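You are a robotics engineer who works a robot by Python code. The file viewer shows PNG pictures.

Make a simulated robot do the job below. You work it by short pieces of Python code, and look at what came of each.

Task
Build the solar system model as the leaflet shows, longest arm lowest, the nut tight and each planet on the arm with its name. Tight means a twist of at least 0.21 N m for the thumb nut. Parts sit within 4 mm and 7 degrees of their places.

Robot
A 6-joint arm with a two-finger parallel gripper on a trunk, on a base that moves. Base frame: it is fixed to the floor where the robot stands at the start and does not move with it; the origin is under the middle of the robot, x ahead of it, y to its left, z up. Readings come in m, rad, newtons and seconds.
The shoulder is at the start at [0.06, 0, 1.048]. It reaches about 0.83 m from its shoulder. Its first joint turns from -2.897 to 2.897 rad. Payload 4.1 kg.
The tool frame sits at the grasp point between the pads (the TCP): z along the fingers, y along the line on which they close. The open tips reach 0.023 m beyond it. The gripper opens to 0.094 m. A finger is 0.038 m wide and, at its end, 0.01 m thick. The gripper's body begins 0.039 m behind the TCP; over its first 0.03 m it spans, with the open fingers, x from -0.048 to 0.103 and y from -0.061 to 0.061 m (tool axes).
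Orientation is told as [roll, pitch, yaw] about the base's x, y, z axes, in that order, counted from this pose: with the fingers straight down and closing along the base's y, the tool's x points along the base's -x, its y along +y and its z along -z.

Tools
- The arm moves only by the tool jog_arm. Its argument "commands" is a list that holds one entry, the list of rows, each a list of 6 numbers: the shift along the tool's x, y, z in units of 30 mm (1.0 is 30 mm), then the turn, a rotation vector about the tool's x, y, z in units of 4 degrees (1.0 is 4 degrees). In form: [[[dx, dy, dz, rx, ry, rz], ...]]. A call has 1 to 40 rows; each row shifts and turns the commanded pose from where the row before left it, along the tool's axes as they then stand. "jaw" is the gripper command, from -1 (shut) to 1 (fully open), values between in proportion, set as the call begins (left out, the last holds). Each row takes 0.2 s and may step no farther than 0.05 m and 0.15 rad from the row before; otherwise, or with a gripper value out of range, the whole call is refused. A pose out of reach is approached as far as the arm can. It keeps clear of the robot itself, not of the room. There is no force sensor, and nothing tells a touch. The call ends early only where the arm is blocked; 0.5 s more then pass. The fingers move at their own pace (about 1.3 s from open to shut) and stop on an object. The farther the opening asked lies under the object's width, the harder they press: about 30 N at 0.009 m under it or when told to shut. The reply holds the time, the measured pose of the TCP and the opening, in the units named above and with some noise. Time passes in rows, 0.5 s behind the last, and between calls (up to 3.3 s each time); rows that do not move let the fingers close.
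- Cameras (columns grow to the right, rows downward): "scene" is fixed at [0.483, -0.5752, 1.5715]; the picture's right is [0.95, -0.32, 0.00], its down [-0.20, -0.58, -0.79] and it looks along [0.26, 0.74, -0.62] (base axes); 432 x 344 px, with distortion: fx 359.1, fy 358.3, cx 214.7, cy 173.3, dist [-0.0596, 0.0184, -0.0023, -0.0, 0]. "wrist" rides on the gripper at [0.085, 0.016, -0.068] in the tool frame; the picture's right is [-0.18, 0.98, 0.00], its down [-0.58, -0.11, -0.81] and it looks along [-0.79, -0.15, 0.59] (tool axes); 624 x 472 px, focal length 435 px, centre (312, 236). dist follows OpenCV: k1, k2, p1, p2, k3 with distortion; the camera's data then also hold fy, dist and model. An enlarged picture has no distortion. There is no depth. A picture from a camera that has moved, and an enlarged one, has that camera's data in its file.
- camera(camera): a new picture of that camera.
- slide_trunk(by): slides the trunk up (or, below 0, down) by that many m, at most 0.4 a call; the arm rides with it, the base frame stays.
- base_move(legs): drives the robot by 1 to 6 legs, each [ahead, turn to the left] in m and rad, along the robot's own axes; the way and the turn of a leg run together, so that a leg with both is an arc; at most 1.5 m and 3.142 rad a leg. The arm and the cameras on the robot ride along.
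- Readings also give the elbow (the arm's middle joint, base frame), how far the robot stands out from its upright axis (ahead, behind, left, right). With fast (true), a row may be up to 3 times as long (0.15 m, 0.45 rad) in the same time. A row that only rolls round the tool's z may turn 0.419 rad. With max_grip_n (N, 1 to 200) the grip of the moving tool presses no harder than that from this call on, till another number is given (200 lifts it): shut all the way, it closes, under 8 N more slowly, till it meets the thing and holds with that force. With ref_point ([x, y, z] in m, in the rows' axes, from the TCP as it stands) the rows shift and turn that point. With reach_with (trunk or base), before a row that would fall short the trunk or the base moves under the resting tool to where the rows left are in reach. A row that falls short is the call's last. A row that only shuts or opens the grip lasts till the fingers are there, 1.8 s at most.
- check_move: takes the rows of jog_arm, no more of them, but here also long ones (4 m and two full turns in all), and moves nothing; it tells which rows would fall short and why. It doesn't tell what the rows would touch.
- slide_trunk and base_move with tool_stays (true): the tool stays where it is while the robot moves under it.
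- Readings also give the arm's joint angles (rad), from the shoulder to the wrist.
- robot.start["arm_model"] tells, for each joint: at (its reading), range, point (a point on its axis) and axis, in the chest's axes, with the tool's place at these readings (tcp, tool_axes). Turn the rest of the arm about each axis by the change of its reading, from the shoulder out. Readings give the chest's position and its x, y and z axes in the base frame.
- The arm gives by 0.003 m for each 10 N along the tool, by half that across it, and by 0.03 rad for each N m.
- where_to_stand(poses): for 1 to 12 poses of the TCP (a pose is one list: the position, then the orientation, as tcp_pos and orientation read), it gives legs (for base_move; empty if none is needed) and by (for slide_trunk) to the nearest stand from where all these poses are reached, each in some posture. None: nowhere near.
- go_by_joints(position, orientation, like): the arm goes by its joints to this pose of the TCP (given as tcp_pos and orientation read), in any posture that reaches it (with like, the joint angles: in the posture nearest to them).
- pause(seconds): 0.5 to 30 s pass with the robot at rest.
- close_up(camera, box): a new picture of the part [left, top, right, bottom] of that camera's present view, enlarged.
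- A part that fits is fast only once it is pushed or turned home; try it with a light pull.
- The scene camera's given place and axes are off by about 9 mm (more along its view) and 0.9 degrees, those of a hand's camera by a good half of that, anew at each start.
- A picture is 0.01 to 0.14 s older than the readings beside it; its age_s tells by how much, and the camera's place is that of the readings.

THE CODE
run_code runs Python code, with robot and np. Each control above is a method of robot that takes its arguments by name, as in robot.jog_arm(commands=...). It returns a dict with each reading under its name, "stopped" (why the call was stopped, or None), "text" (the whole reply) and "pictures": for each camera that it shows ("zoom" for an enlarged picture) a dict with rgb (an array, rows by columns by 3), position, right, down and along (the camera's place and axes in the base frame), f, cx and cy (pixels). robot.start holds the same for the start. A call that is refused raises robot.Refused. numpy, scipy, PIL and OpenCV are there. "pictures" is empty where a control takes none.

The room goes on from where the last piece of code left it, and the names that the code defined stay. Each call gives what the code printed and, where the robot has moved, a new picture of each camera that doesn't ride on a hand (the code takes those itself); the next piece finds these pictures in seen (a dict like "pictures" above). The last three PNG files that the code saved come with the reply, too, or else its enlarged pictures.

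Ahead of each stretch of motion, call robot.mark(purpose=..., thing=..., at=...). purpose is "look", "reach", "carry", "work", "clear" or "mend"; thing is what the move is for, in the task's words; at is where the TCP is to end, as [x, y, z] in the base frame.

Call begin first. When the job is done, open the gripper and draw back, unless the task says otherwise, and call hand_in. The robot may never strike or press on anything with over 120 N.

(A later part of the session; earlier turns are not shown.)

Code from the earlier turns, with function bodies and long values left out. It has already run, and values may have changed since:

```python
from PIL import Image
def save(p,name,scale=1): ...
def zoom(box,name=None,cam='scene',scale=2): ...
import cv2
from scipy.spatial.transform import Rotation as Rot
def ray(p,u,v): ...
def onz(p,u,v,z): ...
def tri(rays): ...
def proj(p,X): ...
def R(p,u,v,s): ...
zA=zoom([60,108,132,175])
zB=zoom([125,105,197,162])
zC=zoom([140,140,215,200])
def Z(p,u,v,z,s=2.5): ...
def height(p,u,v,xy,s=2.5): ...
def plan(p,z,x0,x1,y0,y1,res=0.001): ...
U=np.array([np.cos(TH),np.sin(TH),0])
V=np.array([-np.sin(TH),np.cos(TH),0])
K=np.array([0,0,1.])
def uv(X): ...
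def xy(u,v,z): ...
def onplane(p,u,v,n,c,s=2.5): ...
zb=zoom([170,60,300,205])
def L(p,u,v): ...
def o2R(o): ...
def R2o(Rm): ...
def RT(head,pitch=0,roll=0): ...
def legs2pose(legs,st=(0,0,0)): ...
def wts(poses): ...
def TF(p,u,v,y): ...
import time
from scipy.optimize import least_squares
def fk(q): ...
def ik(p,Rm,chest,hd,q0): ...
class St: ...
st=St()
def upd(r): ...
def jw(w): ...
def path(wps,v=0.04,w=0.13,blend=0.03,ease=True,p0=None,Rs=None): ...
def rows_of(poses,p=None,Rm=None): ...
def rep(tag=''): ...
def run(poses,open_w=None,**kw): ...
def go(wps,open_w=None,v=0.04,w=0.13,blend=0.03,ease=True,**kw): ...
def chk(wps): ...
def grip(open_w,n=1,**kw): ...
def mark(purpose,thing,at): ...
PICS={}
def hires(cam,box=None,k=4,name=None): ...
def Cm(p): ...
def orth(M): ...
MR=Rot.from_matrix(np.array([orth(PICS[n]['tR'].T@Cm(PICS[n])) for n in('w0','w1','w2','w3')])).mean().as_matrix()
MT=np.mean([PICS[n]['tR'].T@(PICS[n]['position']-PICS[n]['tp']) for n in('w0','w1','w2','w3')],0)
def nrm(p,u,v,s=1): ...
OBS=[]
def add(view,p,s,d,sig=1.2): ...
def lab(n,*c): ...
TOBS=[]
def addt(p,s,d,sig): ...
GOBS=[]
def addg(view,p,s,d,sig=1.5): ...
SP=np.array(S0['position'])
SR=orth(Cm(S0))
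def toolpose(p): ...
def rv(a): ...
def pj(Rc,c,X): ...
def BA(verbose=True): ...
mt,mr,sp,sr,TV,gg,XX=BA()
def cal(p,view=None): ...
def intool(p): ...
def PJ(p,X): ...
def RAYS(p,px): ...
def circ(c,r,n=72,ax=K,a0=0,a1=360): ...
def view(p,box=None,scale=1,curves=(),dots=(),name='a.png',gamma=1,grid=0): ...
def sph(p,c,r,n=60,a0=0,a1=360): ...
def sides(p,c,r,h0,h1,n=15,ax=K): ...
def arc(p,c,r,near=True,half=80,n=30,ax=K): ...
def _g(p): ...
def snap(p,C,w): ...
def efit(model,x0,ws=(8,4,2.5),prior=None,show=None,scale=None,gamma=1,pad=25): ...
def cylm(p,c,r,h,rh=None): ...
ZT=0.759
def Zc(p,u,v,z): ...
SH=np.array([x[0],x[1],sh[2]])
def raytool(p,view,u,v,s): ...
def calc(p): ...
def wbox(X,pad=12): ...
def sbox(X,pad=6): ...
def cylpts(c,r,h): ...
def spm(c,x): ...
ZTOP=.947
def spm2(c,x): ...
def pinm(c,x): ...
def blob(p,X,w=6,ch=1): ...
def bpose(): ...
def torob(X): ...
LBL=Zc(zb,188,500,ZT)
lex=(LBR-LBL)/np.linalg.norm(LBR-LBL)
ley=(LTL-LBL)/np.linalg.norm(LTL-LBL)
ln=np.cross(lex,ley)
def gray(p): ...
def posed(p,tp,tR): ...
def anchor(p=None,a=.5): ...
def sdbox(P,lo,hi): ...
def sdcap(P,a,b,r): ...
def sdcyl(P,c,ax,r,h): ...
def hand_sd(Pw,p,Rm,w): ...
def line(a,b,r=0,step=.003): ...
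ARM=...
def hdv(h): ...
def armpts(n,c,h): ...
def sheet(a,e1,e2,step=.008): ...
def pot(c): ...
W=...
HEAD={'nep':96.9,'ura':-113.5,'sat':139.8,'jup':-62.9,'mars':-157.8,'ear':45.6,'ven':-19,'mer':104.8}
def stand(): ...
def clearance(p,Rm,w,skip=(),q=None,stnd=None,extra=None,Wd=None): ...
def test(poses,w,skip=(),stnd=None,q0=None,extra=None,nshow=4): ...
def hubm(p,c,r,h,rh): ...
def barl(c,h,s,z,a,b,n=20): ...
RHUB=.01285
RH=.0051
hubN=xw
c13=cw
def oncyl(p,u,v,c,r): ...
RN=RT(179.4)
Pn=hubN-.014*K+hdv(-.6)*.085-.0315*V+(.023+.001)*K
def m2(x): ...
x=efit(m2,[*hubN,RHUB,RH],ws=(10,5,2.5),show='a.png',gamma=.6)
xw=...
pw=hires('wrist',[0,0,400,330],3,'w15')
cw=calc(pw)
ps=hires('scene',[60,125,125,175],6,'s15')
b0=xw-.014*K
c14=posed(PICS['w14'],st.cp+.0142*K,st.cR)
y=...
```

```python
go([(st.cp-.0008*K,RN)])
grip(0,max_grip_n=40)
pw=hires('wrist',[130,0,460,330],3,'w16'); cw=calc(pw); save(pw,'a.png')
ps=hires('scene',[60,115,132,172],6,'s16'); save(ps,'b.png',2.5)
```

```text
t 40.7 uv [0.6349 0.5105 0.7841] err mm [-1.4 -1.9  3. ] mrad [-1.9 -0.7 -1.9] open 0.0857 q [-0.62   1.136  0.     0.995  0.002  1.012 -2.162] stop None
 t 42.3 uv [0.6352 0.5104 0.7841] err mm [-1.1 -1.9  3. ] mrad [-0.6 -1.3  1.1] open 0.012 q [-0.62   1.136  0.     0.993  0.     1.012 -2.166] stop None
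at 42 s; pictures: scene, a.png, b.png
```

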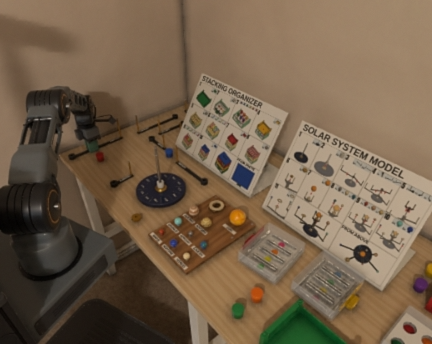

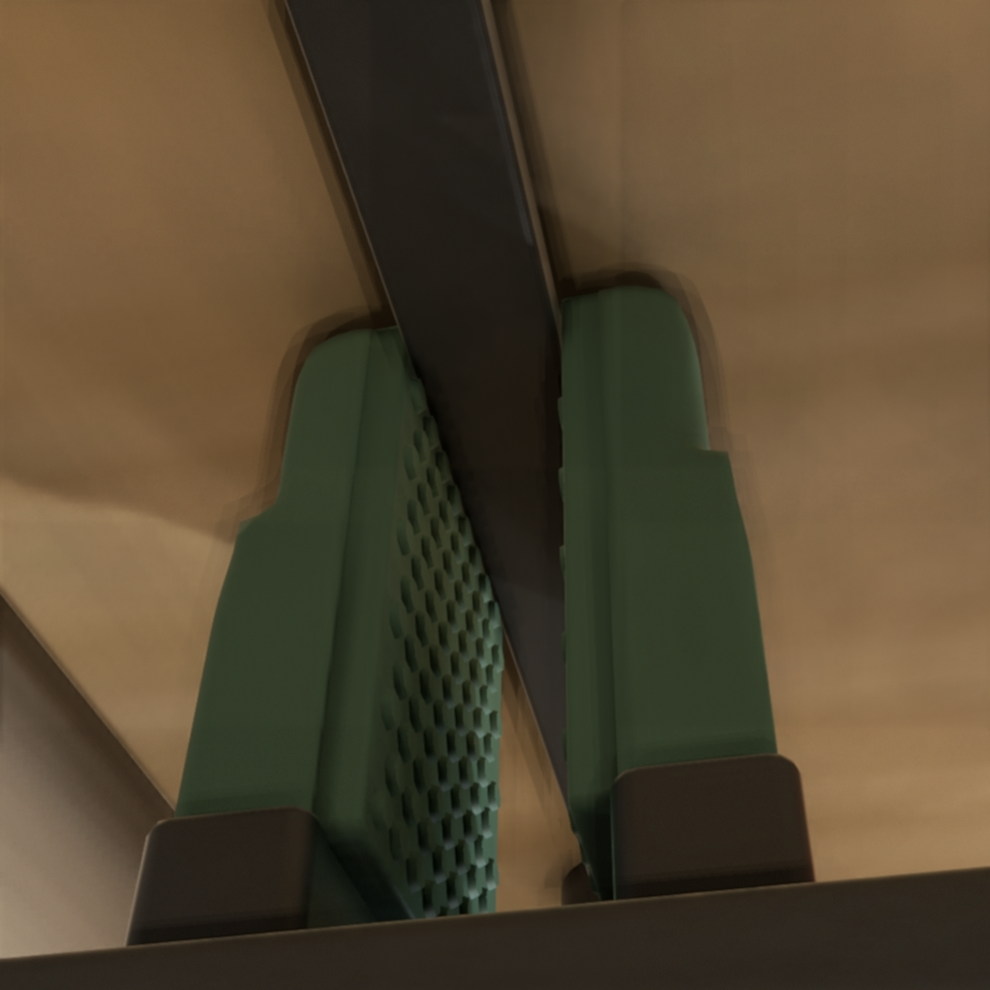

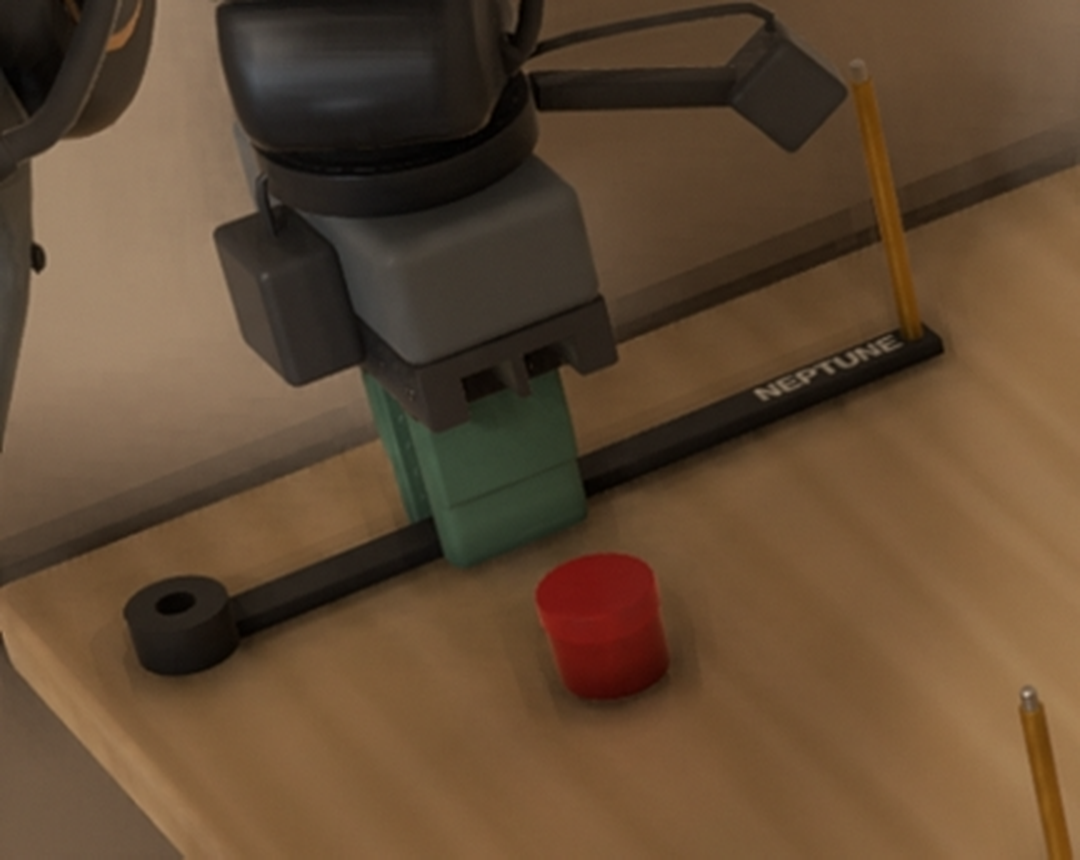

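```python
anchor(pw,.7); rep()
def hubs(p,c,ax=K):
    "outline of a hub for the scene camera; c centre of its top"
    return [(p,arc(p,c,RHUB,False,85,30,ax)),(p,circ(c,.005,24,ax)),(p,arc(p,c-.014*ax,RHUB,True,60,20,ax))]+[(p,s) for s in sides(p,c,RHUB,-.011,-.002,6,ax)]
csx=cal(ps); h0=Z(csx,175,603,.773)
x=efit(lambda x:hubs(csx,np.r_[x,.773]),h0[:2]); hb=np.r_[x,ZT]; hold=st.cR.T@(hb-st.cp); print(uv(hb),hold)
tip=height(csx,858,66,Z(csx,912,332,ZT+.005)); print('post',uv(tip),st.cR.T@(tip-st.cp))
ARM['nep']=(float(np.linalg.norm((tip-hb)[:2])),tip[2]-ZT); print(ARM['nep'])
def heldpts(n):
    P=W[n].copy(); P[:,:3]=(P[:,:3]-st.cp)@st.cR; return P
W['nep']=armpts('nep',hb,-.6); ex=heldpts('nep')
hold[1]=0
Rp=RT(HEAD['nep']-180); Pp=np.r_[SH[:2],ZTOP+.005]-Rp@hold
pp=path([(st.cp+.05*K,RN),(xy(.645,.42,.90),RT(125)),(xy(.66,.31,.965),RT(20)),(Pp+.006*K+.02*V,RT(-70)),(Pp,Rp)],w=.14,blend=.02)
test(pp[2:],.012,skip=('nep',),extra=ex,nshow=6)
test(path([(Pp-.151*K,Rp)],p0=Pp,Rs=Rp),.03,skip=('nep','shaft'),extra=ex,q0=np.array([-.1,.3,0,1.3,0,1.5,1.9]))
```

```text
t 42.3 uv [0.6352 0.5104 0.7841] err mm [-0.6 -2.1  2. ] mrad [-0.  -0.6  1.1] open 0.012 q [-0.62   1.136  0.     0.993  0.     1.012 -2.166] stop None
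[0.5498 0.5122 0.759 ] [-0.086   0.0013  0.0231]
post [0.7656 0.513  0.8497] [ 0.1297 -0.0018 -0.0675]
(0.21575830050975608, np.float64(0.09067264266422914))
n 34 ikerr 0.0000 qend [-0.1   0.31  0.    1.81  0.    1.03  1.9 ] min|q6| 1.01 q4 1.10..1.81 maxstep 0.13 [(5.3, 'shaft', 'held', 33), (26.4, 'wall', 'drum', 0), (52.0, 'red', 'finger', 1), (64.3, 'ear', 'held', 8), (70.0, 'ura', 'held', 0), (97.0, 'mars', 'held', 1)]
n 6 ikerr 0.0000 qend [-0.1   0.59  0.    1.9  -0.    0.65  1.9 ] min|q6| 0.65 q4 1.83..1.90 maxstep 0.09 [(8.1, 'ear', 'held', 5), (26.0, 'disc', 'held', 5), (80.2, 'red', 'held', 5), (100.4, 'sat', 'housing', 5)]
at 42 s; pictures: none, as the robot has not moved
```

```python
mark('carry','Neptune arm',Pp-.151*K)
run(pp[:3])
def armfit(n,c,e,box_pad=5,show='b.png'):
    "hub and post tip of an arm from the scene camera; returns pixel-level fits along the ray"
    L_,H_=ARM[n]; ps=hires('scene',sbox([c,c+.014*K,c+e*L_,c+e*L_+H_*K],box_pad+4),6); return cal(ps)
c=st.cp+st.cR@hold; e=st.cR[:,0]; csx=armfit('nep',c,e)
view(csx,scale=2.2,curves=[circ(c+.014*K,RHUB,24),circ(c,RHUB,24),line(c+e*.2158,c+e*.2158+.0907*K,0,.01)[:,:3]])
```

```text
t 43.3 uv [0.6383 0.4945 0.8452] err mm [ 0.8 -1.4  0.9] mrad [-1.8  3.7 -1.2] open 0.012 q [-0.6    0.981  0.     1.096  0.002  1.07  -2.014] stop None
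at 43 s; pictures: scene, a.png
```

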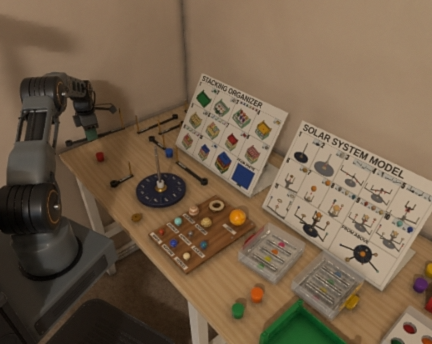

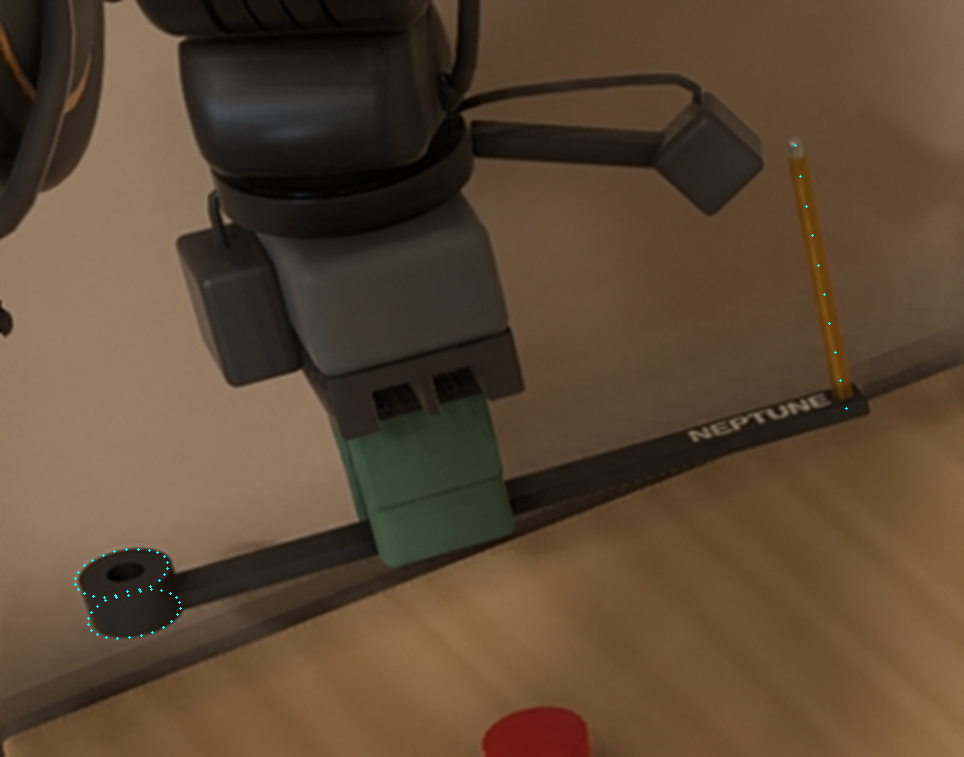

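```python
pp=path([(xy(.645,.42,.90),RT(125)),(xy(.66,.31,.968),RT(20)),(Pp+.008*K+.02*V,RT(-70)),(Pp+.002*K,Rp)],w=.14,blend=.02)
run(pp)
pw=hires('wrist',[150,0,420,330],3,'w17'); save(pw,'b.png'); anchor(pw,.6); rep()
c=st.cp+st.cR@hold; e=st.cR[:,0]; csx=cal(hires('scene',sbox([c+.02*K,c-.06*K],25),6,'s17'))
view(csx,scale=2.2,curves=[circ(c+.014*K,RHUB,24),circ(c,RHUB,24)])
```

```text
t 50.6 uv [0.6864 0.2023 0.9782] err mm [-1.  -1.9  1.1] mrad [-1.   1.7  0.4] open 0.012 q [-0.098  0.304  0.     1.805  0.     1.035  1.894] stop None
 t 50.6 uv [0.6864 0.2023 0.9782] err mm [-0.  -1.4  1.1] mrad [-1.2  1.   0.6] open 0.012 q [-0.098  0.304  0.     1.805  0.     1.035  1.894] stop None
at 51 s; pictures: scene, b.png, a.png
```

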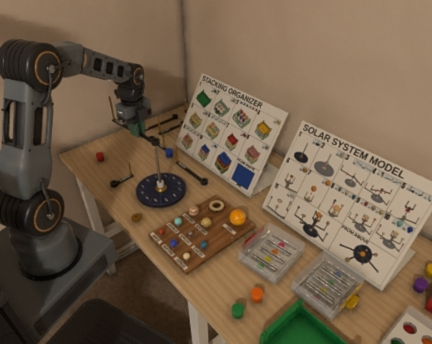

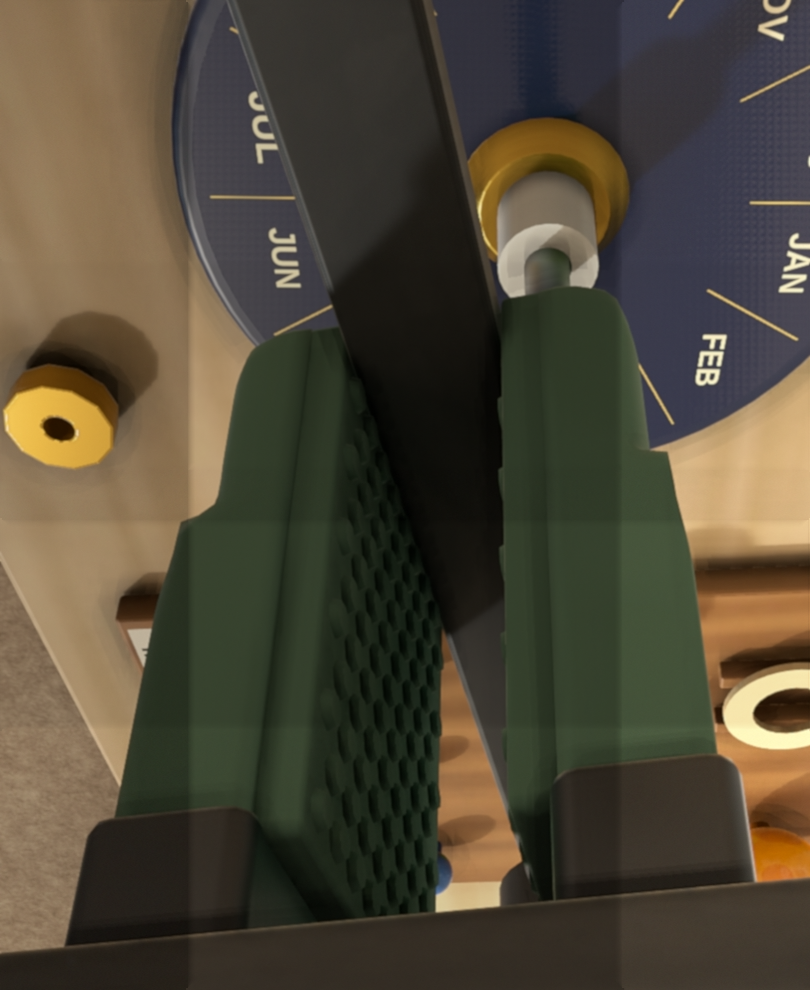

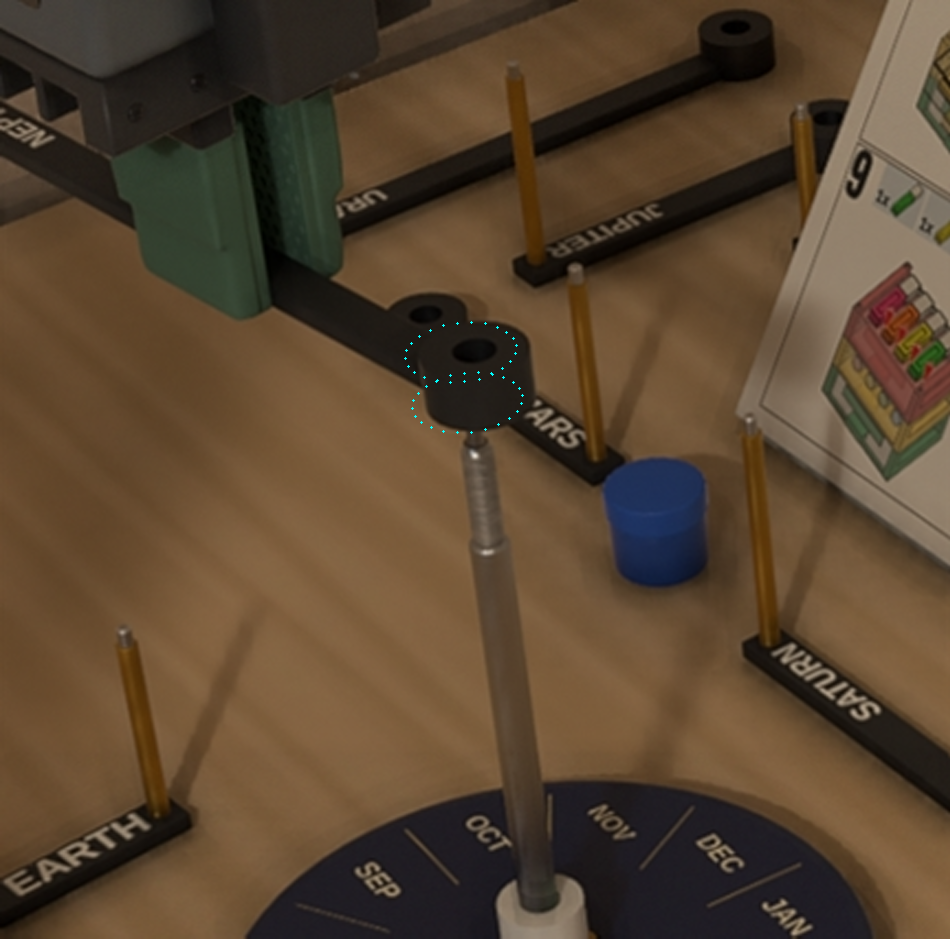

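```python
def ortho(p,o,e1,e2,half,res):
    g=np.arange(-half,half+res/2,res); A,B=np.meshgrid(g,g); px=PJ(p,(o+A[...,None]*e1+B[...,None]*e2).reshape(-1,3)).reshape(A.shape+(2,))-.5
    im=p.setdefault('_g',gray(p).astype('f4')) if '_g' not in p else p['_g']
    if px.min()<1 or px[...,0].max()>im.shape[1]-2 or px[...,1].max()>im.shape[0]-2: return None
    return cv2.remap(im,px[...,0].astype('f4'),px[...,1].astype('f4'),cv2.INTER_CUBIC)
def pmatch(ref,p,X,e1,e2,half=.006,srch=.003,res=.0002,thr=.85):
    if (X-p['position'])@p['along']<.02: return None
    a=ortho(ref,X,e1,e2,half,res); b=ortho(p,X,e1,e2,half+srch,res)
    if a is None or b is None: return None
    a=cv2.GaussianBlur(a,(0,0),1.5); b=cv2.GaussianBlur(b,(0,0),2.2); m=cv2.matchTemplate(b,a,cv2.TM_CCOEFF_NORMED); j,i=np.unravel_index(m.argmax(),m.shape)
    if m[j,i]<thr or min(i,j)==0 or i==m.shape[1]-1 or j==m.shape[0]-1: return None
    di=.5*(m[j,i-1]-m[j,i+1])/(m[j,i-1]-2*m[j,i]+m[j,i+1]); dj=.5*(m[j-1,i]-m[j+1,i])/(m[j-1,i]-2*m[j,i]+m[j+1,i]); c=(m.shape[0]-1)/2
    return PJ(p,X+(i+di-c)*res*e1+(j+dj-c)*res*e2)[0]
cs=cal(PICS['s0'])
DP={'dM%d'%k:np.r_[SH[:2],.7751]+hdv(-5+15+30*k)*.066 for k in range(12)}
DP.update({'dI%d'%k:np.r_[SH[:2],.7751]+hdv(-5+30*k)*.0495 for k in range(12)})
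ref=ortho(cs,LBL+lex*.2+ley*.1,lex,ley,.001,.0005)
FP={}
g_=np.arange(0,.42,.0005); h_=np.arange(0,.2,.0005); A,B=np.meshgrid(g_,h_); px=PJ(cs,(LBL+A[...,None]*lex+B[...,None]*ley).reshape(-1,3)).reshape(A.shape+(2,))-.5
im=cv2.remap(gray(cs),px[...,0].astype('f4'),px[...,1].astype('f4'),cv2.INTER_LINEAR)
for i,(a,b) in enumerate(cv2.goodFeaturesToTrack(cv2.GaussianBlur(im,(0,0),1.5),45,.03,45,blockSize=9)[:,0]): FP['f%d'%i]=LBL+a*.0005*lex+b*.0005*ley
def addview(v):
    p=cal(PICS[v],v); n=0
    for D,e1,e2,sr_ in((DP,U,V,.003),(FP,lex,ley,.006)):
        for k,X in D.items():
            if any(o[0]==v and o[1]==k for o in OBS): continue
            a=pmatch(cs,p,X,e1,e2,half=.007 if D is DP else .009,srch=sr_)
            if a is not None:
                OBS.append((v,k,nrm(p,*a),max(.00015/np.linalg.norm(X-p['position']),.4/p['f']))); n+=1
                if not any(o[0]=='s' and o[1]==k for o in OBS): OBS.append(('s',k,nrm(cs,*PJ(cs,X)[0]),.3/cs['f']))
    return n
for v in('w2','w3','w4','w5','w6','w7','w8','w10','w12','w17'): print(v,addview(v))
add('w17',PICS['w17'],1,{'nut':(58.5,428)},1)
add('w10',PICS['w10'],1,{'ear_tip':(773,131),'sat_tip':(584,404),'mars_tip':(824,379),'ura_tip':(1213,376),'mer_tip':(854,412)},1.5)
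add('w12',PICS['w12'],1,{'ear_tip':(786,123),'sat_tip':(589,403),'mars_tip':(831,377),'ura_tip':(1226,371),'mer_tip':(862,411)},1.5)
add('s',zB,2.5,{'mer_tip':(826,246),'mars_tip':(569,428),'ura_tip':(165,150)},2); add('s',zC,2.5,{'sat_tip':(520,71),'tip':(222,78)},2); add('s',zA,2.5,{'ear_tip':(961,680),'nep_hub':(188,555)},2)
add('w6',PICS['w6'],1,{'tip':(328.3,315)},2); add('w13',PICS['w13'],.8,{'nep_hub':(634,554)},1.2)
add('w4',PICS['w4'],1,{'spacer':(470,255)},2)
addg('w6',PICS['s6'],1,{'led':(127.5,112.5)},.6); addg('w8',PICS['s8'],2,{'led':(282,362)},1.2)
t=time.time(); old=(mt.copy(),mr.copy(),sp.copy(),sr.copy()); mt,mr,sp,sr,TV,gg,XX=BA(); print(time.time()-t)
for k in('spacer','nut','ear_hub','sat_hub','nep_hub','tip','Lmars_FL','d7o','ear_tip','sat_tip','mars_tip','ura_tip','mer_tip'): print(k,uv(XX[k]))
```

```text
w2 6
w3 18
w4 0
w5 0
w6 0
w7 0
w8 0
w10 7
w12 7
w17 1
rms 0.49433718689689543 mount [ 0.8603  1.6325 -2.4021 -2.1956  2.7302  6.2324] [0.332  0.2884 0.6579 1.1256 1.3456 1.6608] 
scene [-3.5584 15.0962 -7.1234 -0.1019 10.1022  0.2443] [1.2972 1.407  2.3288 1.5132 1.4912 1.3621] 
g [ 0.0186  0.048   0.0229 -0.0291  0.025   0.0401  0.022  -0.0476  0.0101
 -0.0609 -0.0324  0.0067 -0.0465 -0.0745]
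w0 [ 0.3171  0.3518  0.0989 -0.2168 -1.0088 -1.0568]
w10 [-0.6373  0.0838  0.354  -0.1382  0.7579  0.1325]
w12 [-1.0404 -0.2234  0.2566  1.5369 -0.1772  0.5713]
w13 [-0.0073  0.0047  0.0093  0.0029  0.0109 -0.0033]
w17 [ 1.8385  0.0321  0.1457 -0.339  -1.8157  1.1863]
w2 [-0.2603 -0.3732 -0.2925 -0.5409  0.5459 -0.4569]
w3 [ 0.241  -0.1527 -0.6896 -0.8824  0.5694 -0.9546]
w4 [-0.0294  0.3526  0.2948  0.1162 -0.0564  0.0787]
w6 [ 0.1404 -0.0984 -0.1447  0.156  -0.0098  0.1112]
w8 [-0.0755 -0.0315 -0.0551  0.0408 -0.0467 -0.0291]
52.58395743370056
spacer [0.5591 0.1542 0.7789]
nut [0.5612 0.0574 0.773 ]
ear_hub [0.5915 0.2543 0.773 ]
sat_hub [0.834  0.0532 0.7732]
nep_hub [0.5524 0.5458 0.7726]
tip [0.697  0.1183 0.9471]
Lmars_FL [ 0.5538 -0.0307  0.7712]
d7o [0.6202 0.1247 0.7752]
ear_tip [0.6638 0.2584 0.8261]
sat_tip [0.8349 0.2096 0.8412]
mars_tip [0.8531 0.3206 0.8316]
ura_tip [0.8422 0.4958 0.8452]
mer_tip [0.9742 0.3737 0.8159]
at 51 s; pictures: none, as the robot has not moved
```

```python
def ortho2(p,o,e1,e2,w,h,res):
    A,B=np.meshgrid(np.arange(-w,w,res),np.arange(h,-h,-res)); px=PJ(p,(o+A[...,None]*e1+B[...,None]*e2).reshape(-1,3)).reshape(A.shape+(2,))-.5
    return cv2.remap(gray(p),px[...,0].astype('f4'),px[...,1].astype('f4'),cv2.INTER_LINEAR)
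cs=cal(PICS['s0']); o=np.r_[XX['tip'][:2],.7752]
a=ortho2(cs,o,-V,U,.1,.1,.0002); b=ortho2(cal(PICS['w17']),o,-V,U,.1,.1,.0002); Image.fromarray(np.dstack([a,b,b])).save('a.png')
o=LBL+lex*.16+ley*.09; a=ortho2(cs,o,lex,ley,.17,.1,.0003); b=ortho2(cal(PICS['w10'],'w10'),o,lex,ley,.17,.1,.0003); Image.fromarray(np.dstack([a,b,b])).save('b.png')
b=ortho2(cal(PICS['w4'],'w4'),o,lex,ley,.17,.1,.0003); Image.fromarray(np.dstack([a,b,b])).save('c.png')
```

```text
at 51 s; pictures: a.png, b.png, c.png
```

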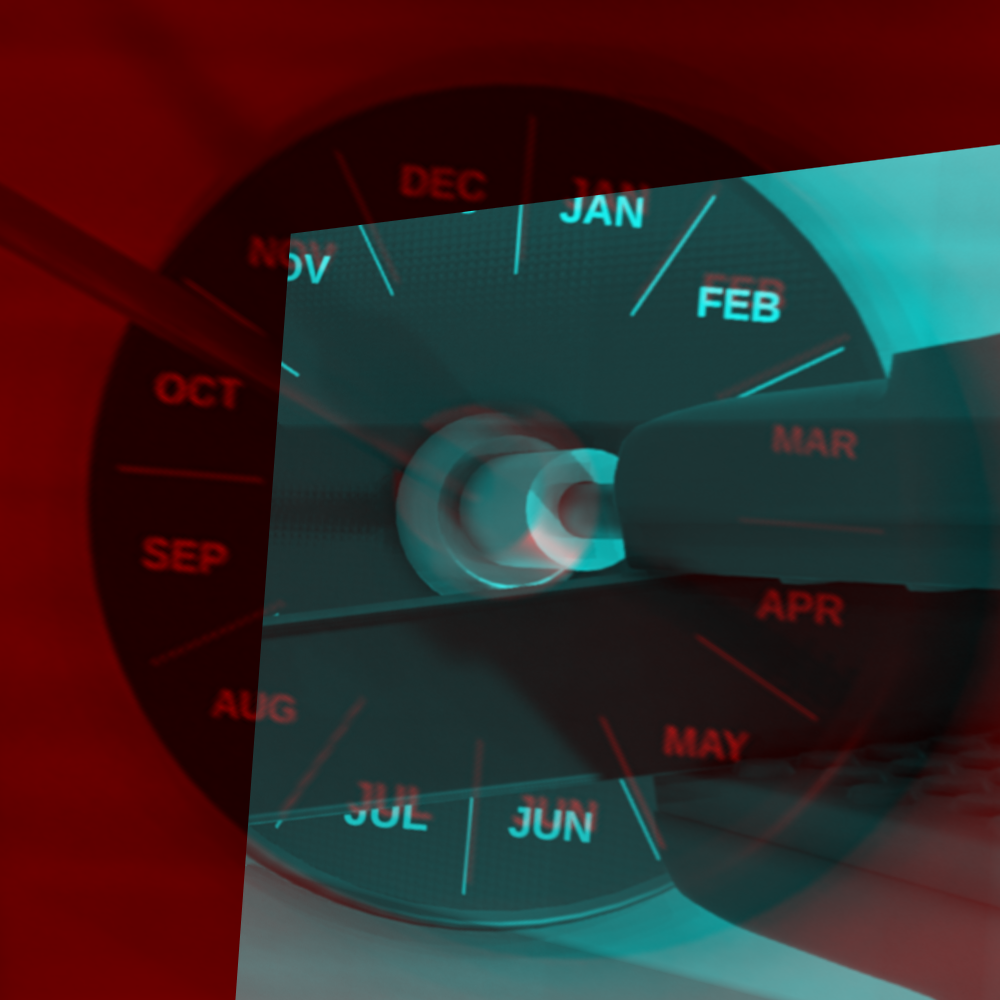

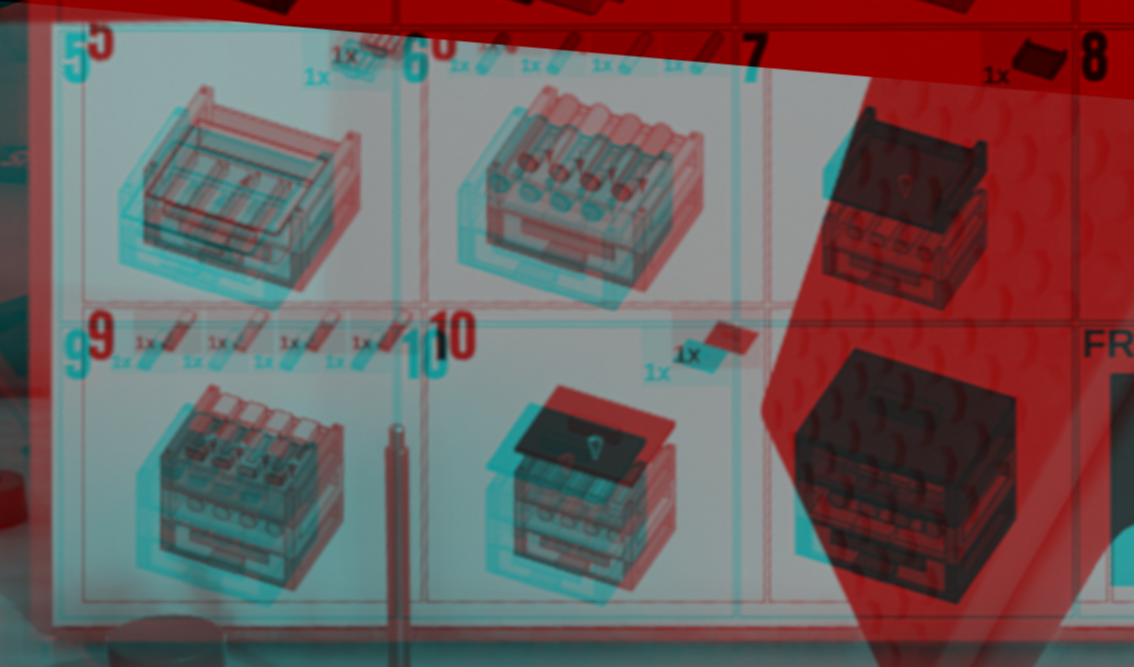

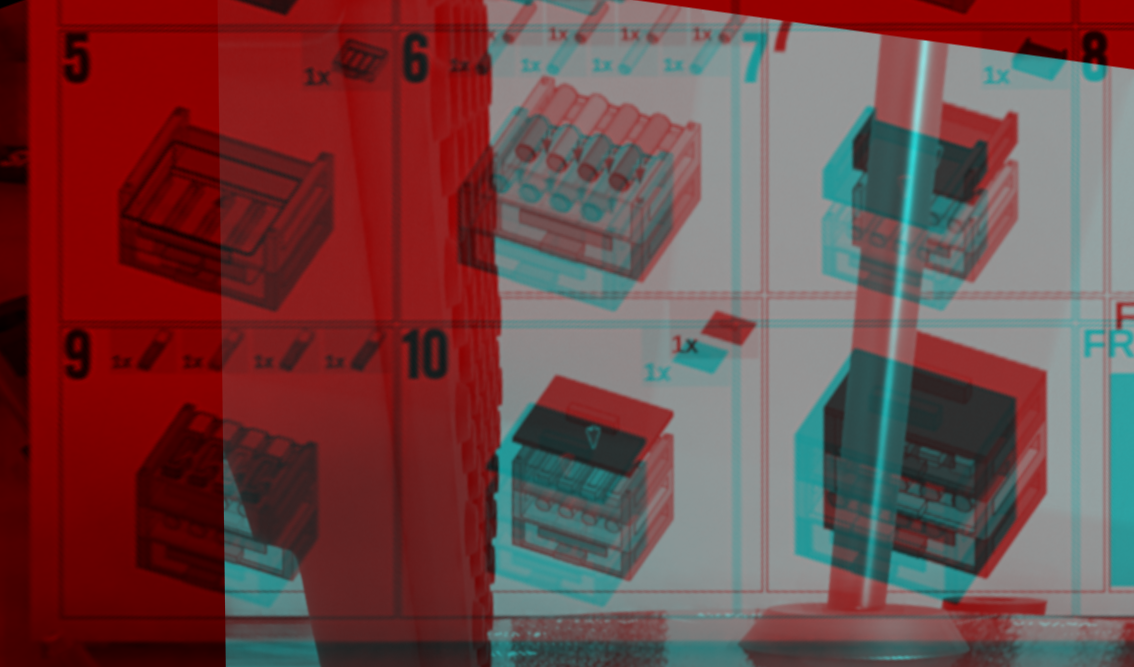

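```python
if ln@U>0: ln=-ln
for k in FP:
    px=PJ(cs,FP[k])[0]; FP[k]=onplane(cs,*px,ln,LBL@ln+.0075,1)
W['leaflet']=sheet(onplane(cal(zb),188,500,ln,LBL@ln+.0075),onplane(cal(zb),626,810,ln,LBL@ln+.0075)-onplane(cal(zb),188,500,ln,LBL@ln+.0075),onplane(cal(zb),345,80,ln,LBL@ln+.0075)-onplane(cal(zb),188,500,ln,LBL@ln+.0075))
print(uv(W['leaflet'][0,:3]),uv(W['leaflet'][-1,:3]))
def addview(v):
    p=cal(PICS[v],v); n=0
    for D,e1,e2,sr_ in((DP,U,V,.005),(FP,lex,ley,.005)):
        for k,X in D.items():
            if any(o[0]==v and o[1]==k for o in OBS): continue
            a=pmatch(cs,p,X,e1,e2,half=.007 if D is DP else .008,srch=sr_,thr=.8)
            if a is not None:
                OBS.append((v,k,nrm(p,*a),max(.00015/np.linalg.norm(X-p['position']),.4/p['f']))); n+=1
                if not any(o[0]=='s' and o[1]==k for o in OBS): OBS.append(('s',k,nrm(cs,*PJ(cs,X)[0]),.3/cs['f']))
    return n
for v in('w2','w3','w4','w5','w6','w7','w8','w10','w12','w17'): print(v,addview(v))
def BA(verbose=True,sp_=.0008,sr_=.0022):
    views=sorted({o[0] for o in OBS}-{'s'}|{o[0] for o in GOBS}); names=sorted({o[1] for o in OBS}); names=[n for n in names if len({o[0] for o in OBS if o[1]==n})>1]
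    TP={v:toolpose(PICS[v]) for v in views}; X0=[]
    for n in names:
        rays=[]
        for v,k,x,s in OBS:
            if k==n:
                p=cs if v=='s' else cal(PICS[v],v); d=Cm(p)@np.r_[x,1]; rays.append((p['position'],d/np.linalg.norm(d)))
        X0.append(tri(rays)[0])
    g0=np.array([.0185,.0475,.023,-.029,.025,.04,.022,-.0475,.010,-.061,-.032,.0067,-.046,-.074]); gs=np.array([.0007,.0005,.0005,.01,.005,.01,.01,.01,.005,.001,.01,.01,.005,.01])
    nv=len(views); x0=np.r_[mt-MT,Rot.from_matrix(mr@MR.T).as_rotvec(),sp-SP,Rot.from_matrix(sr@SR.T).as_rotvec(),np.zeros(6*nv),g0,np.ravel(X0)]
    O=[o for o in OBS if o[1] in names]; vi=np.array([nv if o[0]=='s' else views.index(o[0]) for o in O]); ki=np.array([names.index(o[1]) for o in O]); oo=np.array([o[2] for o in O]); os_=np.array([o[3] for o in O])
    P0=np.array([TP[v][0] for v in views]); R0_=np.array([TP[v][1] for v in views]); gL=[np.array([i for i,n in enumerate(names) if n[0]==pre]) for pre in 'Ld']
    def un(x):
        d=x[12:12+6*nv].reshape(-1,6); return MT+x[0:3],rv(x[3:6])@MR,SP+x[6:9],rv(x[9:12])@SR,P0+d[:,:3],rv(d[:,3:])@R0_,x[12+6*nv:26+6*nv],x[26+6*nv:].reshape(-1,3)
    def res(x):
        mt,mr,sp,sr,P,Rr,g,X=un(x); r=[x[0:3]/.005,x[3:6]/.008,x[6:9]/.01,x[9:12]/.015,x[12:12+6*nv]/np.tile([sp_]*3+[sr_]*3,nv),(g-g0)/gs]
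        C=np.vstack([P+Rr@mt,sp]); RC=np.concatenate([Rr@mr,sr[None]]); d=np.einsum('nji,nj->ni',RC[vi],X[ki]-C[vi]); r.append(((d[:,:2]/d[:,2:]-oo)/os_[:,None]).ravel())
        a,b,c,c2,hx,y1,y2,hz=g[:8]; G={'nL':(a,-b,c),'nR':(a,b,c),'fL':(-a,-b,c),'fR':(-a,b,c),'tL':(a,-b,c2),'tR':(a,b,c2),'s1L':(hx,-y1,hz),'s1R':(hx,y1,hz),'s2L':(hx,-y2,hz),'s2R':(hx,y2,hz),'scP':(g[8],g[9],g[10]),'scM':(-g[8],g[9],g[10]),'led':g[11:14]}
        for k,o,s in TOBS: r.append((pj(mr,mt,np.array(G[k]))-o)/s)
        for v,k,o,s in GOBS: i=views.index(v); r.append((pj(sr,sp,P[i]+Rr[i]@np.array(G[k]))-o)/s)
        for ii in gL: r.append((X[ii,2]-X[ii,2].mean())/.0001)
        return np.concatenate(r)
    s=least_squares(res,x0,x_scale=1e-3,loss='soft_l1',f_scale=2,max_nfev=40); a=un(s.x); sd=np.sqrt(np.diag(np.linalg.inv(s.jac.T@s.jac)))
    if verbose:
        print('rms',np.sqrt(np.mean(s.fun**2)),'mount',s.x[:6]*1e3,sd[:6]*1e3,'\nscene',s.x[6:12]*1e3,sd[6:12]*1e3,'\ng',a[6])
        for i,v in enumerate(views): print(v,np.round(s.x[12+6*i:18+6*i]*1e3,1))
    return a[0],a[1],a[2],a[3],{v:(a[4][i],a[5][i]) for i,v in enumerate(views)},a[6],dict(zip(names,a[7]))
t=time.time(); mt,mr,sp,sr,TV,gg,XX=BA(); print(time.time()-t)
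for k in('spacer','nut','ear_hub','sat_hub','nep_hub','tip','Lmars_FL','d7o'): print(k,uv(XX[k]))
```

```text
[0.8997 0.3124 0.7646] [ 1.0448 -0.1097  1.0226]
w2 1
w3 4
w4 11
w5 4
w6 3
w7 1
w8 2
w10 16
w12 16
w17 3
rms 0.46657308098552985 mount [ 0.6871  1.7497 -2.7412 -1.9793  4.4216  7.0774] [0.292  0.2591 0.5851 1.0504 1.1195 1.4896] 
scene [-3.8917 14.9309 -9.0967  1.3902  9.8501 -0.1615] [1.3054 1.4677 1.9737 1.2103 1.1254 1.2965] 
g [ 0.0186  0.048   0.0227 -0.0293  0.0247  0.0402  0.0221 -0.0478  0.0101
 -0.0611 -0.0324  0.0066 -0.047  -0.0745]
w0 [ 0.5  0.3 -0.1  0.7 -2.  -0.6]
w10 [-0.4  0.4  0.7 -0.2  0.5 -0.3]
w12 [-0.8  0.   0.7  1.2 -0.1  0.9]
w13 [-0.  0.  0.  0.  0. -0.]
w17 [ 2.4 -0.5 -0.1 -0.8 -1.7  0.8]
w2 [-0.2 -0.4 -0.1  0.4 -0.3  0. ]
w3 [ 0.3 -0.1 -0.5 -0.2 -0.4 -0.5]
w4 [-0.9  0.   0.7 -0.3 -1.2 -0.1]
w5 [ 0.1  0.1 -0.6  0.3  2.4  0.4]
w6 [ 0.   0.3 -0.7 -0.5  2.1  0.3]
w7 [ 0.1 -0.1  0.2  0.1 -0.4 -0.2]
w8 [-0.1 -0.2 -0.1  0.1  1.  -1.4]
4.3504416942596436
spacer [0.5592 0.1541 0.7792]
nut [0.5614 0.0573 0.7732]
ear_hub [0.5919 0.2545 0.7732]
sat_hub [0.8339 0.0532 0.7734]
nep_hub [0.553  0.5457 0.773 ]
tip [0.6973 0.1187 0.9466]
Lmars_FL [ 0.5539 -0.0307  0.7714]
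d7o [0.6204 0.1247 0.7754]
at 51 s; pictures: none, as the robot has not moved
```

```python
cs=cal(PICS['s0']); DP={k:XX.get(k,v) for k,v in DP.items()}
def shaftfit(p,x0,h0=.805,h1=.905):
    return efit(lambda x:[(p,s) for s in sides(p,[*(x0[:2]+x[0]*hdv(-30)[:2]),0],.00498,h0,h1,40)],[0.])[0]
c3=cal(PICS['w3'],'w3')
x=efit(lambda x:[(p,s) for p,h0,h1 in((c3,.005,.035),(cs,.005,.12)) for s in sides(p,[x[0],x[1],.781],.00498,h0,h1,30)],SH[:2]); SH=np.r_[x,.781]; print('shaft',uv(SH))
csx=cal(PICS['s17']); print('shaft shift seen',shaftfit(csx,SH))
pt=intool(PICS['w17']); pt['up']=-K
def tbar(y,s,a,b,dz=0,n=15): xs=np.linspace(a,b,n); return np.stack([xs,y[0]+y[1]*xs+s,np.full(n,y[2]+dz)],1)
yb=efit(lambda y:[(pt,tbar(y,-.0063,.022,.045)),(pt,tbar(y,.0063,.022,.045,.0045)),(pt,tbar(y,-.0063,-.06,-.028))],[0,0,.0183],ws=(8,4,2),prior=[1,1,.0004],show='b.png',gamma=.7); print('bar',yb,'y at hub',yb[0]+yb[1]*hold[0])
o,d=ray(pt,500.5,890); print('hub edge distance to axis at y=0',np.cross(d[:2]/np.linalg.norm(d[:2]),np.array([hold[0],0])-o[:2]))
tp,tR=TV['w17']; print('tool vs commanded',uv(tp-st.cp),Rot.from_matrix(tR@st.cR.T).as_rotvec())
h_=hold.copy(); h_[1]=yb[0]+yb[1]*hold[0]; c=tp+tR@h_; print('hub by hand',uv(c)-uv(SH))
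def hubs2(p,c): return [(p,arc(p,c,RHUB,False,85,30)[:12]),(p,circ(c,.005,24)),(p,arc(p,c-.014*K,RHUB,True,60,20))]+[(p,sides(p,c,RHUB,-.011,-.002,8)[1])]
xh=efit(lambda x:hubs2(csx,x+.014*K),c,prior=[.002]*3,show='a.png',gamma=.6); print('hub by scene',uv(xh)-uv(SH),efit.med)
```

```text
shaft [0.6972 0.1183 0.781 ]
shaft shift seen 2.666503307418295e-05
bar [-0.0002 -0.0083  0.0202] y at hub 0.000514239986767226
hub edge distance to axis at y=0 -0.012230475580418756
tool vs commanded [ 0.001  -0.001  -0.0005] [-0.     -0.0014  0.0003]
hub by hand [ 0.0011 -0.0009  0.1726]
hub by scene [ 0.0019 -0.0014  0.1723] 0.12804476399246442
at 51 s; pictures: b.png, a.png
```

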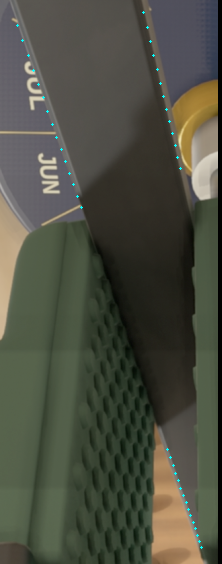

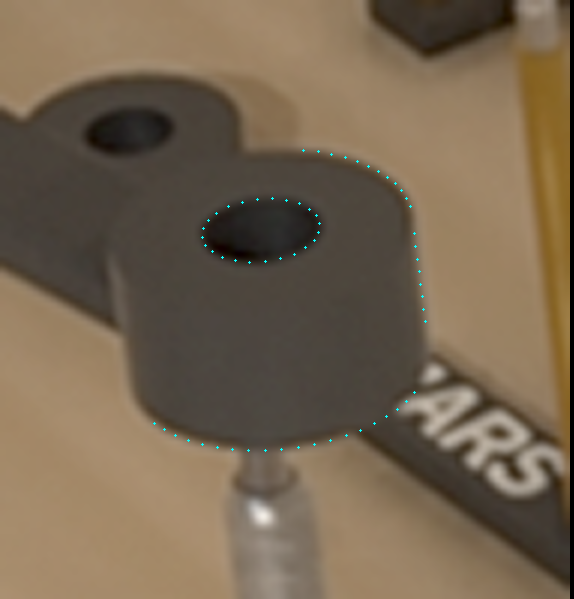

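```python
hold=st.cR.T@(xh-st.cp); d=-xy(.0018,-.0016,0)
go([(st.cp+d-.004*K,st.cR),(st.cp+d-.034*K,st.cR)],v=.012,blend=.002)
c=st.cp+st.cR@hold; csx=cal(hires('scene',sbox([c+.02*K,c-.03*K],15),6,'s18'))
xh=efit(lambda x:hubs2(csx,x+.014*K),c,prior=[.002]*3,show='a.png',gamma=.6,pad=50); print('hub by scene',uv(xh)-uv(SH),'pred',uv(c)-uv(SH),'lateral',(xh-SH)@hdv(-30),'shaft moved',shaftfit(csx,SH,.87,.9))
pw=hires('wrist',[200,0,420,330],3,'w18'); save(pw,'b.png')
```

```text
t 52.1 uv [0.6847 0.2026 0.9441] err mm [ 0.1 -2.8  1. ] mrad [1.5 0.2 0.6] open 0.012 q [-0.103  0.353  0.     1.85   0.002  0.939  1.897] stop None
hub by scene [ 0.0002 -0.      0.1371] pred [0.0001 0.0002 0.1383] lateral 0.00021990827131472996 shaft moved 1.2919462823807024e-05
at 52 s; pictures: scene, a.png, b.png
```

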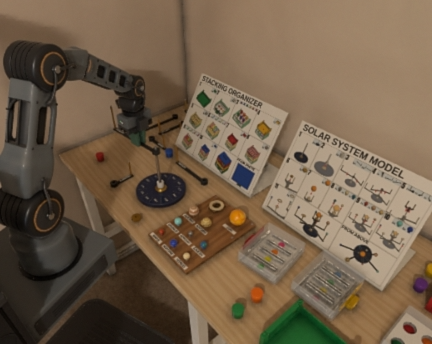

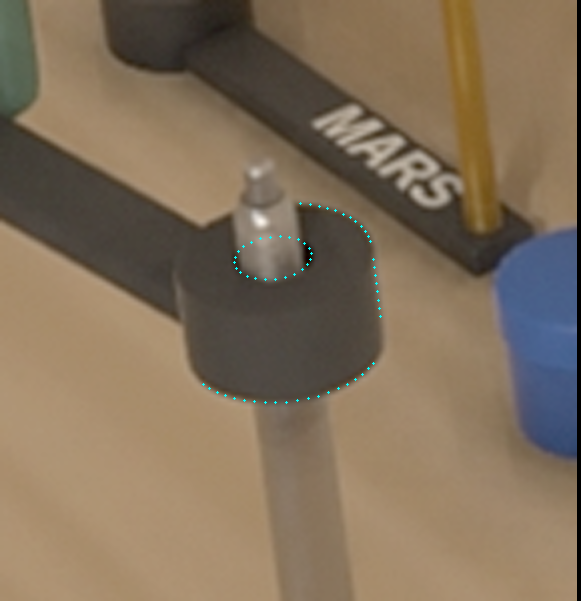

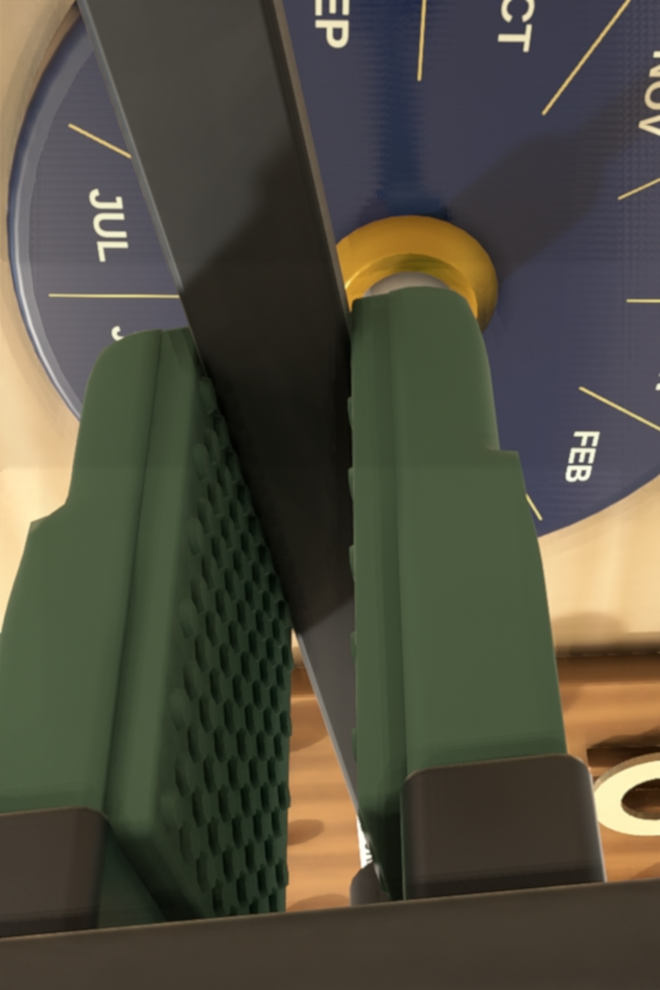

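```python
def hubcheck(tag='',sh=(.03,.06)):
    c=st.cp+st.cR@hold; p=cal(hires('scene',sbox([c+.05*K,c-.03*K],12),6))
    xh=efit(lambda x:[(p,arc(p,x,RHUB,True,60,20)),(p,arc(p,x+.014*K,RHUB,False,85,30)[:9]),(p,sides(p,x+.014*K,RHUB,-.011,-.002,8)[1])],c,ws=(6,3,2),prior=[.002]*3)
    print(tag,'hub',uv(xh)-uv(SH),'pred',uv(c)-uv(SH),'shaft moved',round(shaftfit(p,SH,c[2]-.03,c[2]-.012)*1e3,2)); view(p,scale=2.5,curves=[circ(c,RHUB,24)],gamma=.7); return xh
go([(st.cp-.0002*hdv(-30)-.03*K,st.cR)],v=.008)
hubcheck()
```

```text
t 53.6 uv [0.685  0.2031 0.9133] err mm [ 0.5 -2.3  0.2] mrad [-1.2  1.   0.6] open 0.0119 q [-0.103  0.405  0.     1.873  0.002  0.866  1.897] stop None
 hub [0.0002 0.0007 0.109 ] pred [-0.0001  0.0003  0.1083] shaft moved -0.17
at 54 s; pictures: scene, a.png
```

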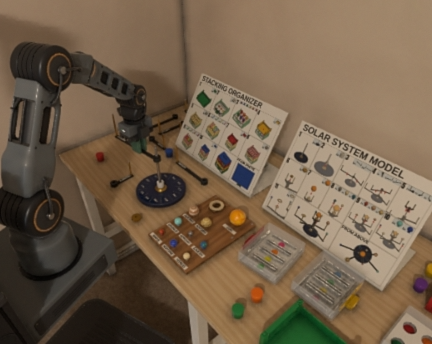

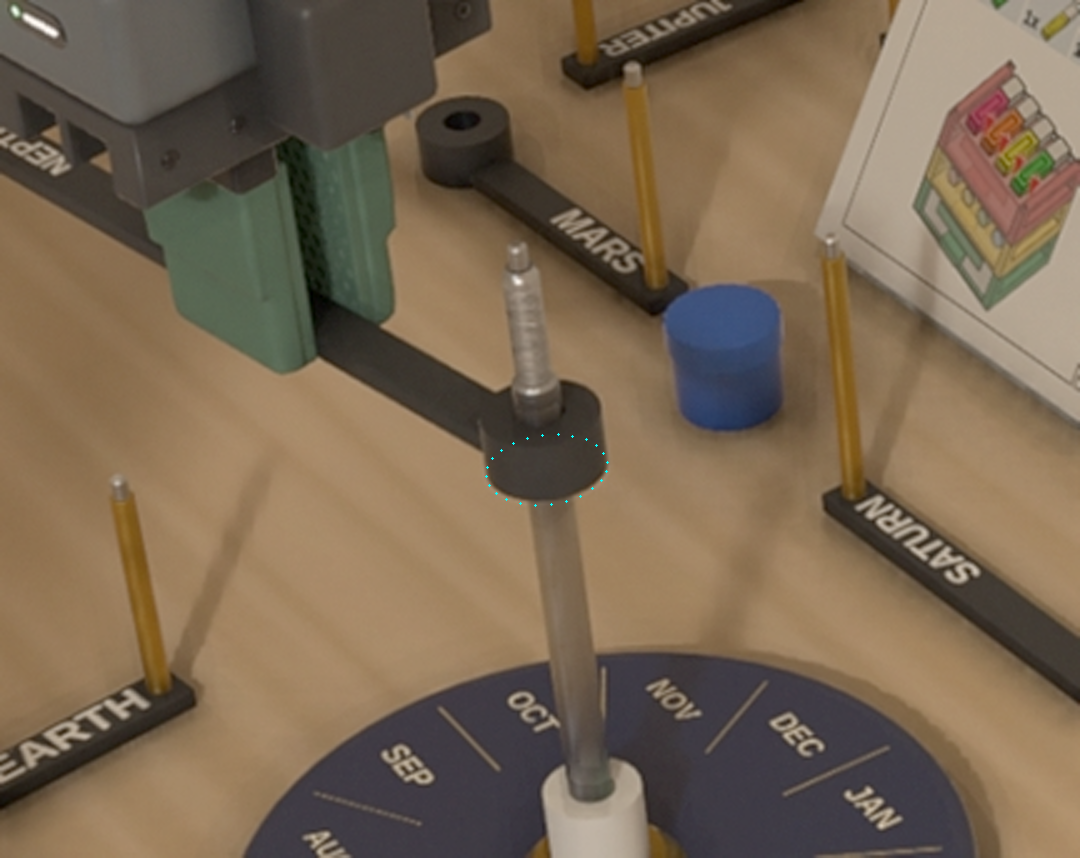

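```python
c=st.cp+st.cR@hold
go([(st.cp+(.8012-c[2])*K,st.cR)],v=.016)
c=st.cp+st.cR@hold; p=cal(hires('scene',[105,135,190,205],5)); view(p,scale=2.5,curves=[circ(c,RHUB,24),circ(c+.014*K,RHUB,24)],gamma=.7); print(shaftfit(p,SH,.83,.9))
```

```text
t 55.6 uv [0.6862 0.2044 0.8247] err mm [ 1.7 -1.  -0.3] mrad [-2.1  0.5  2.6] open 0.0119 q [-0.105  0.588  0.     1.906  0.002  0.648  1.897] stop None
8.275683897034037e-06
at 56 s; pictures: scene, a.png
```

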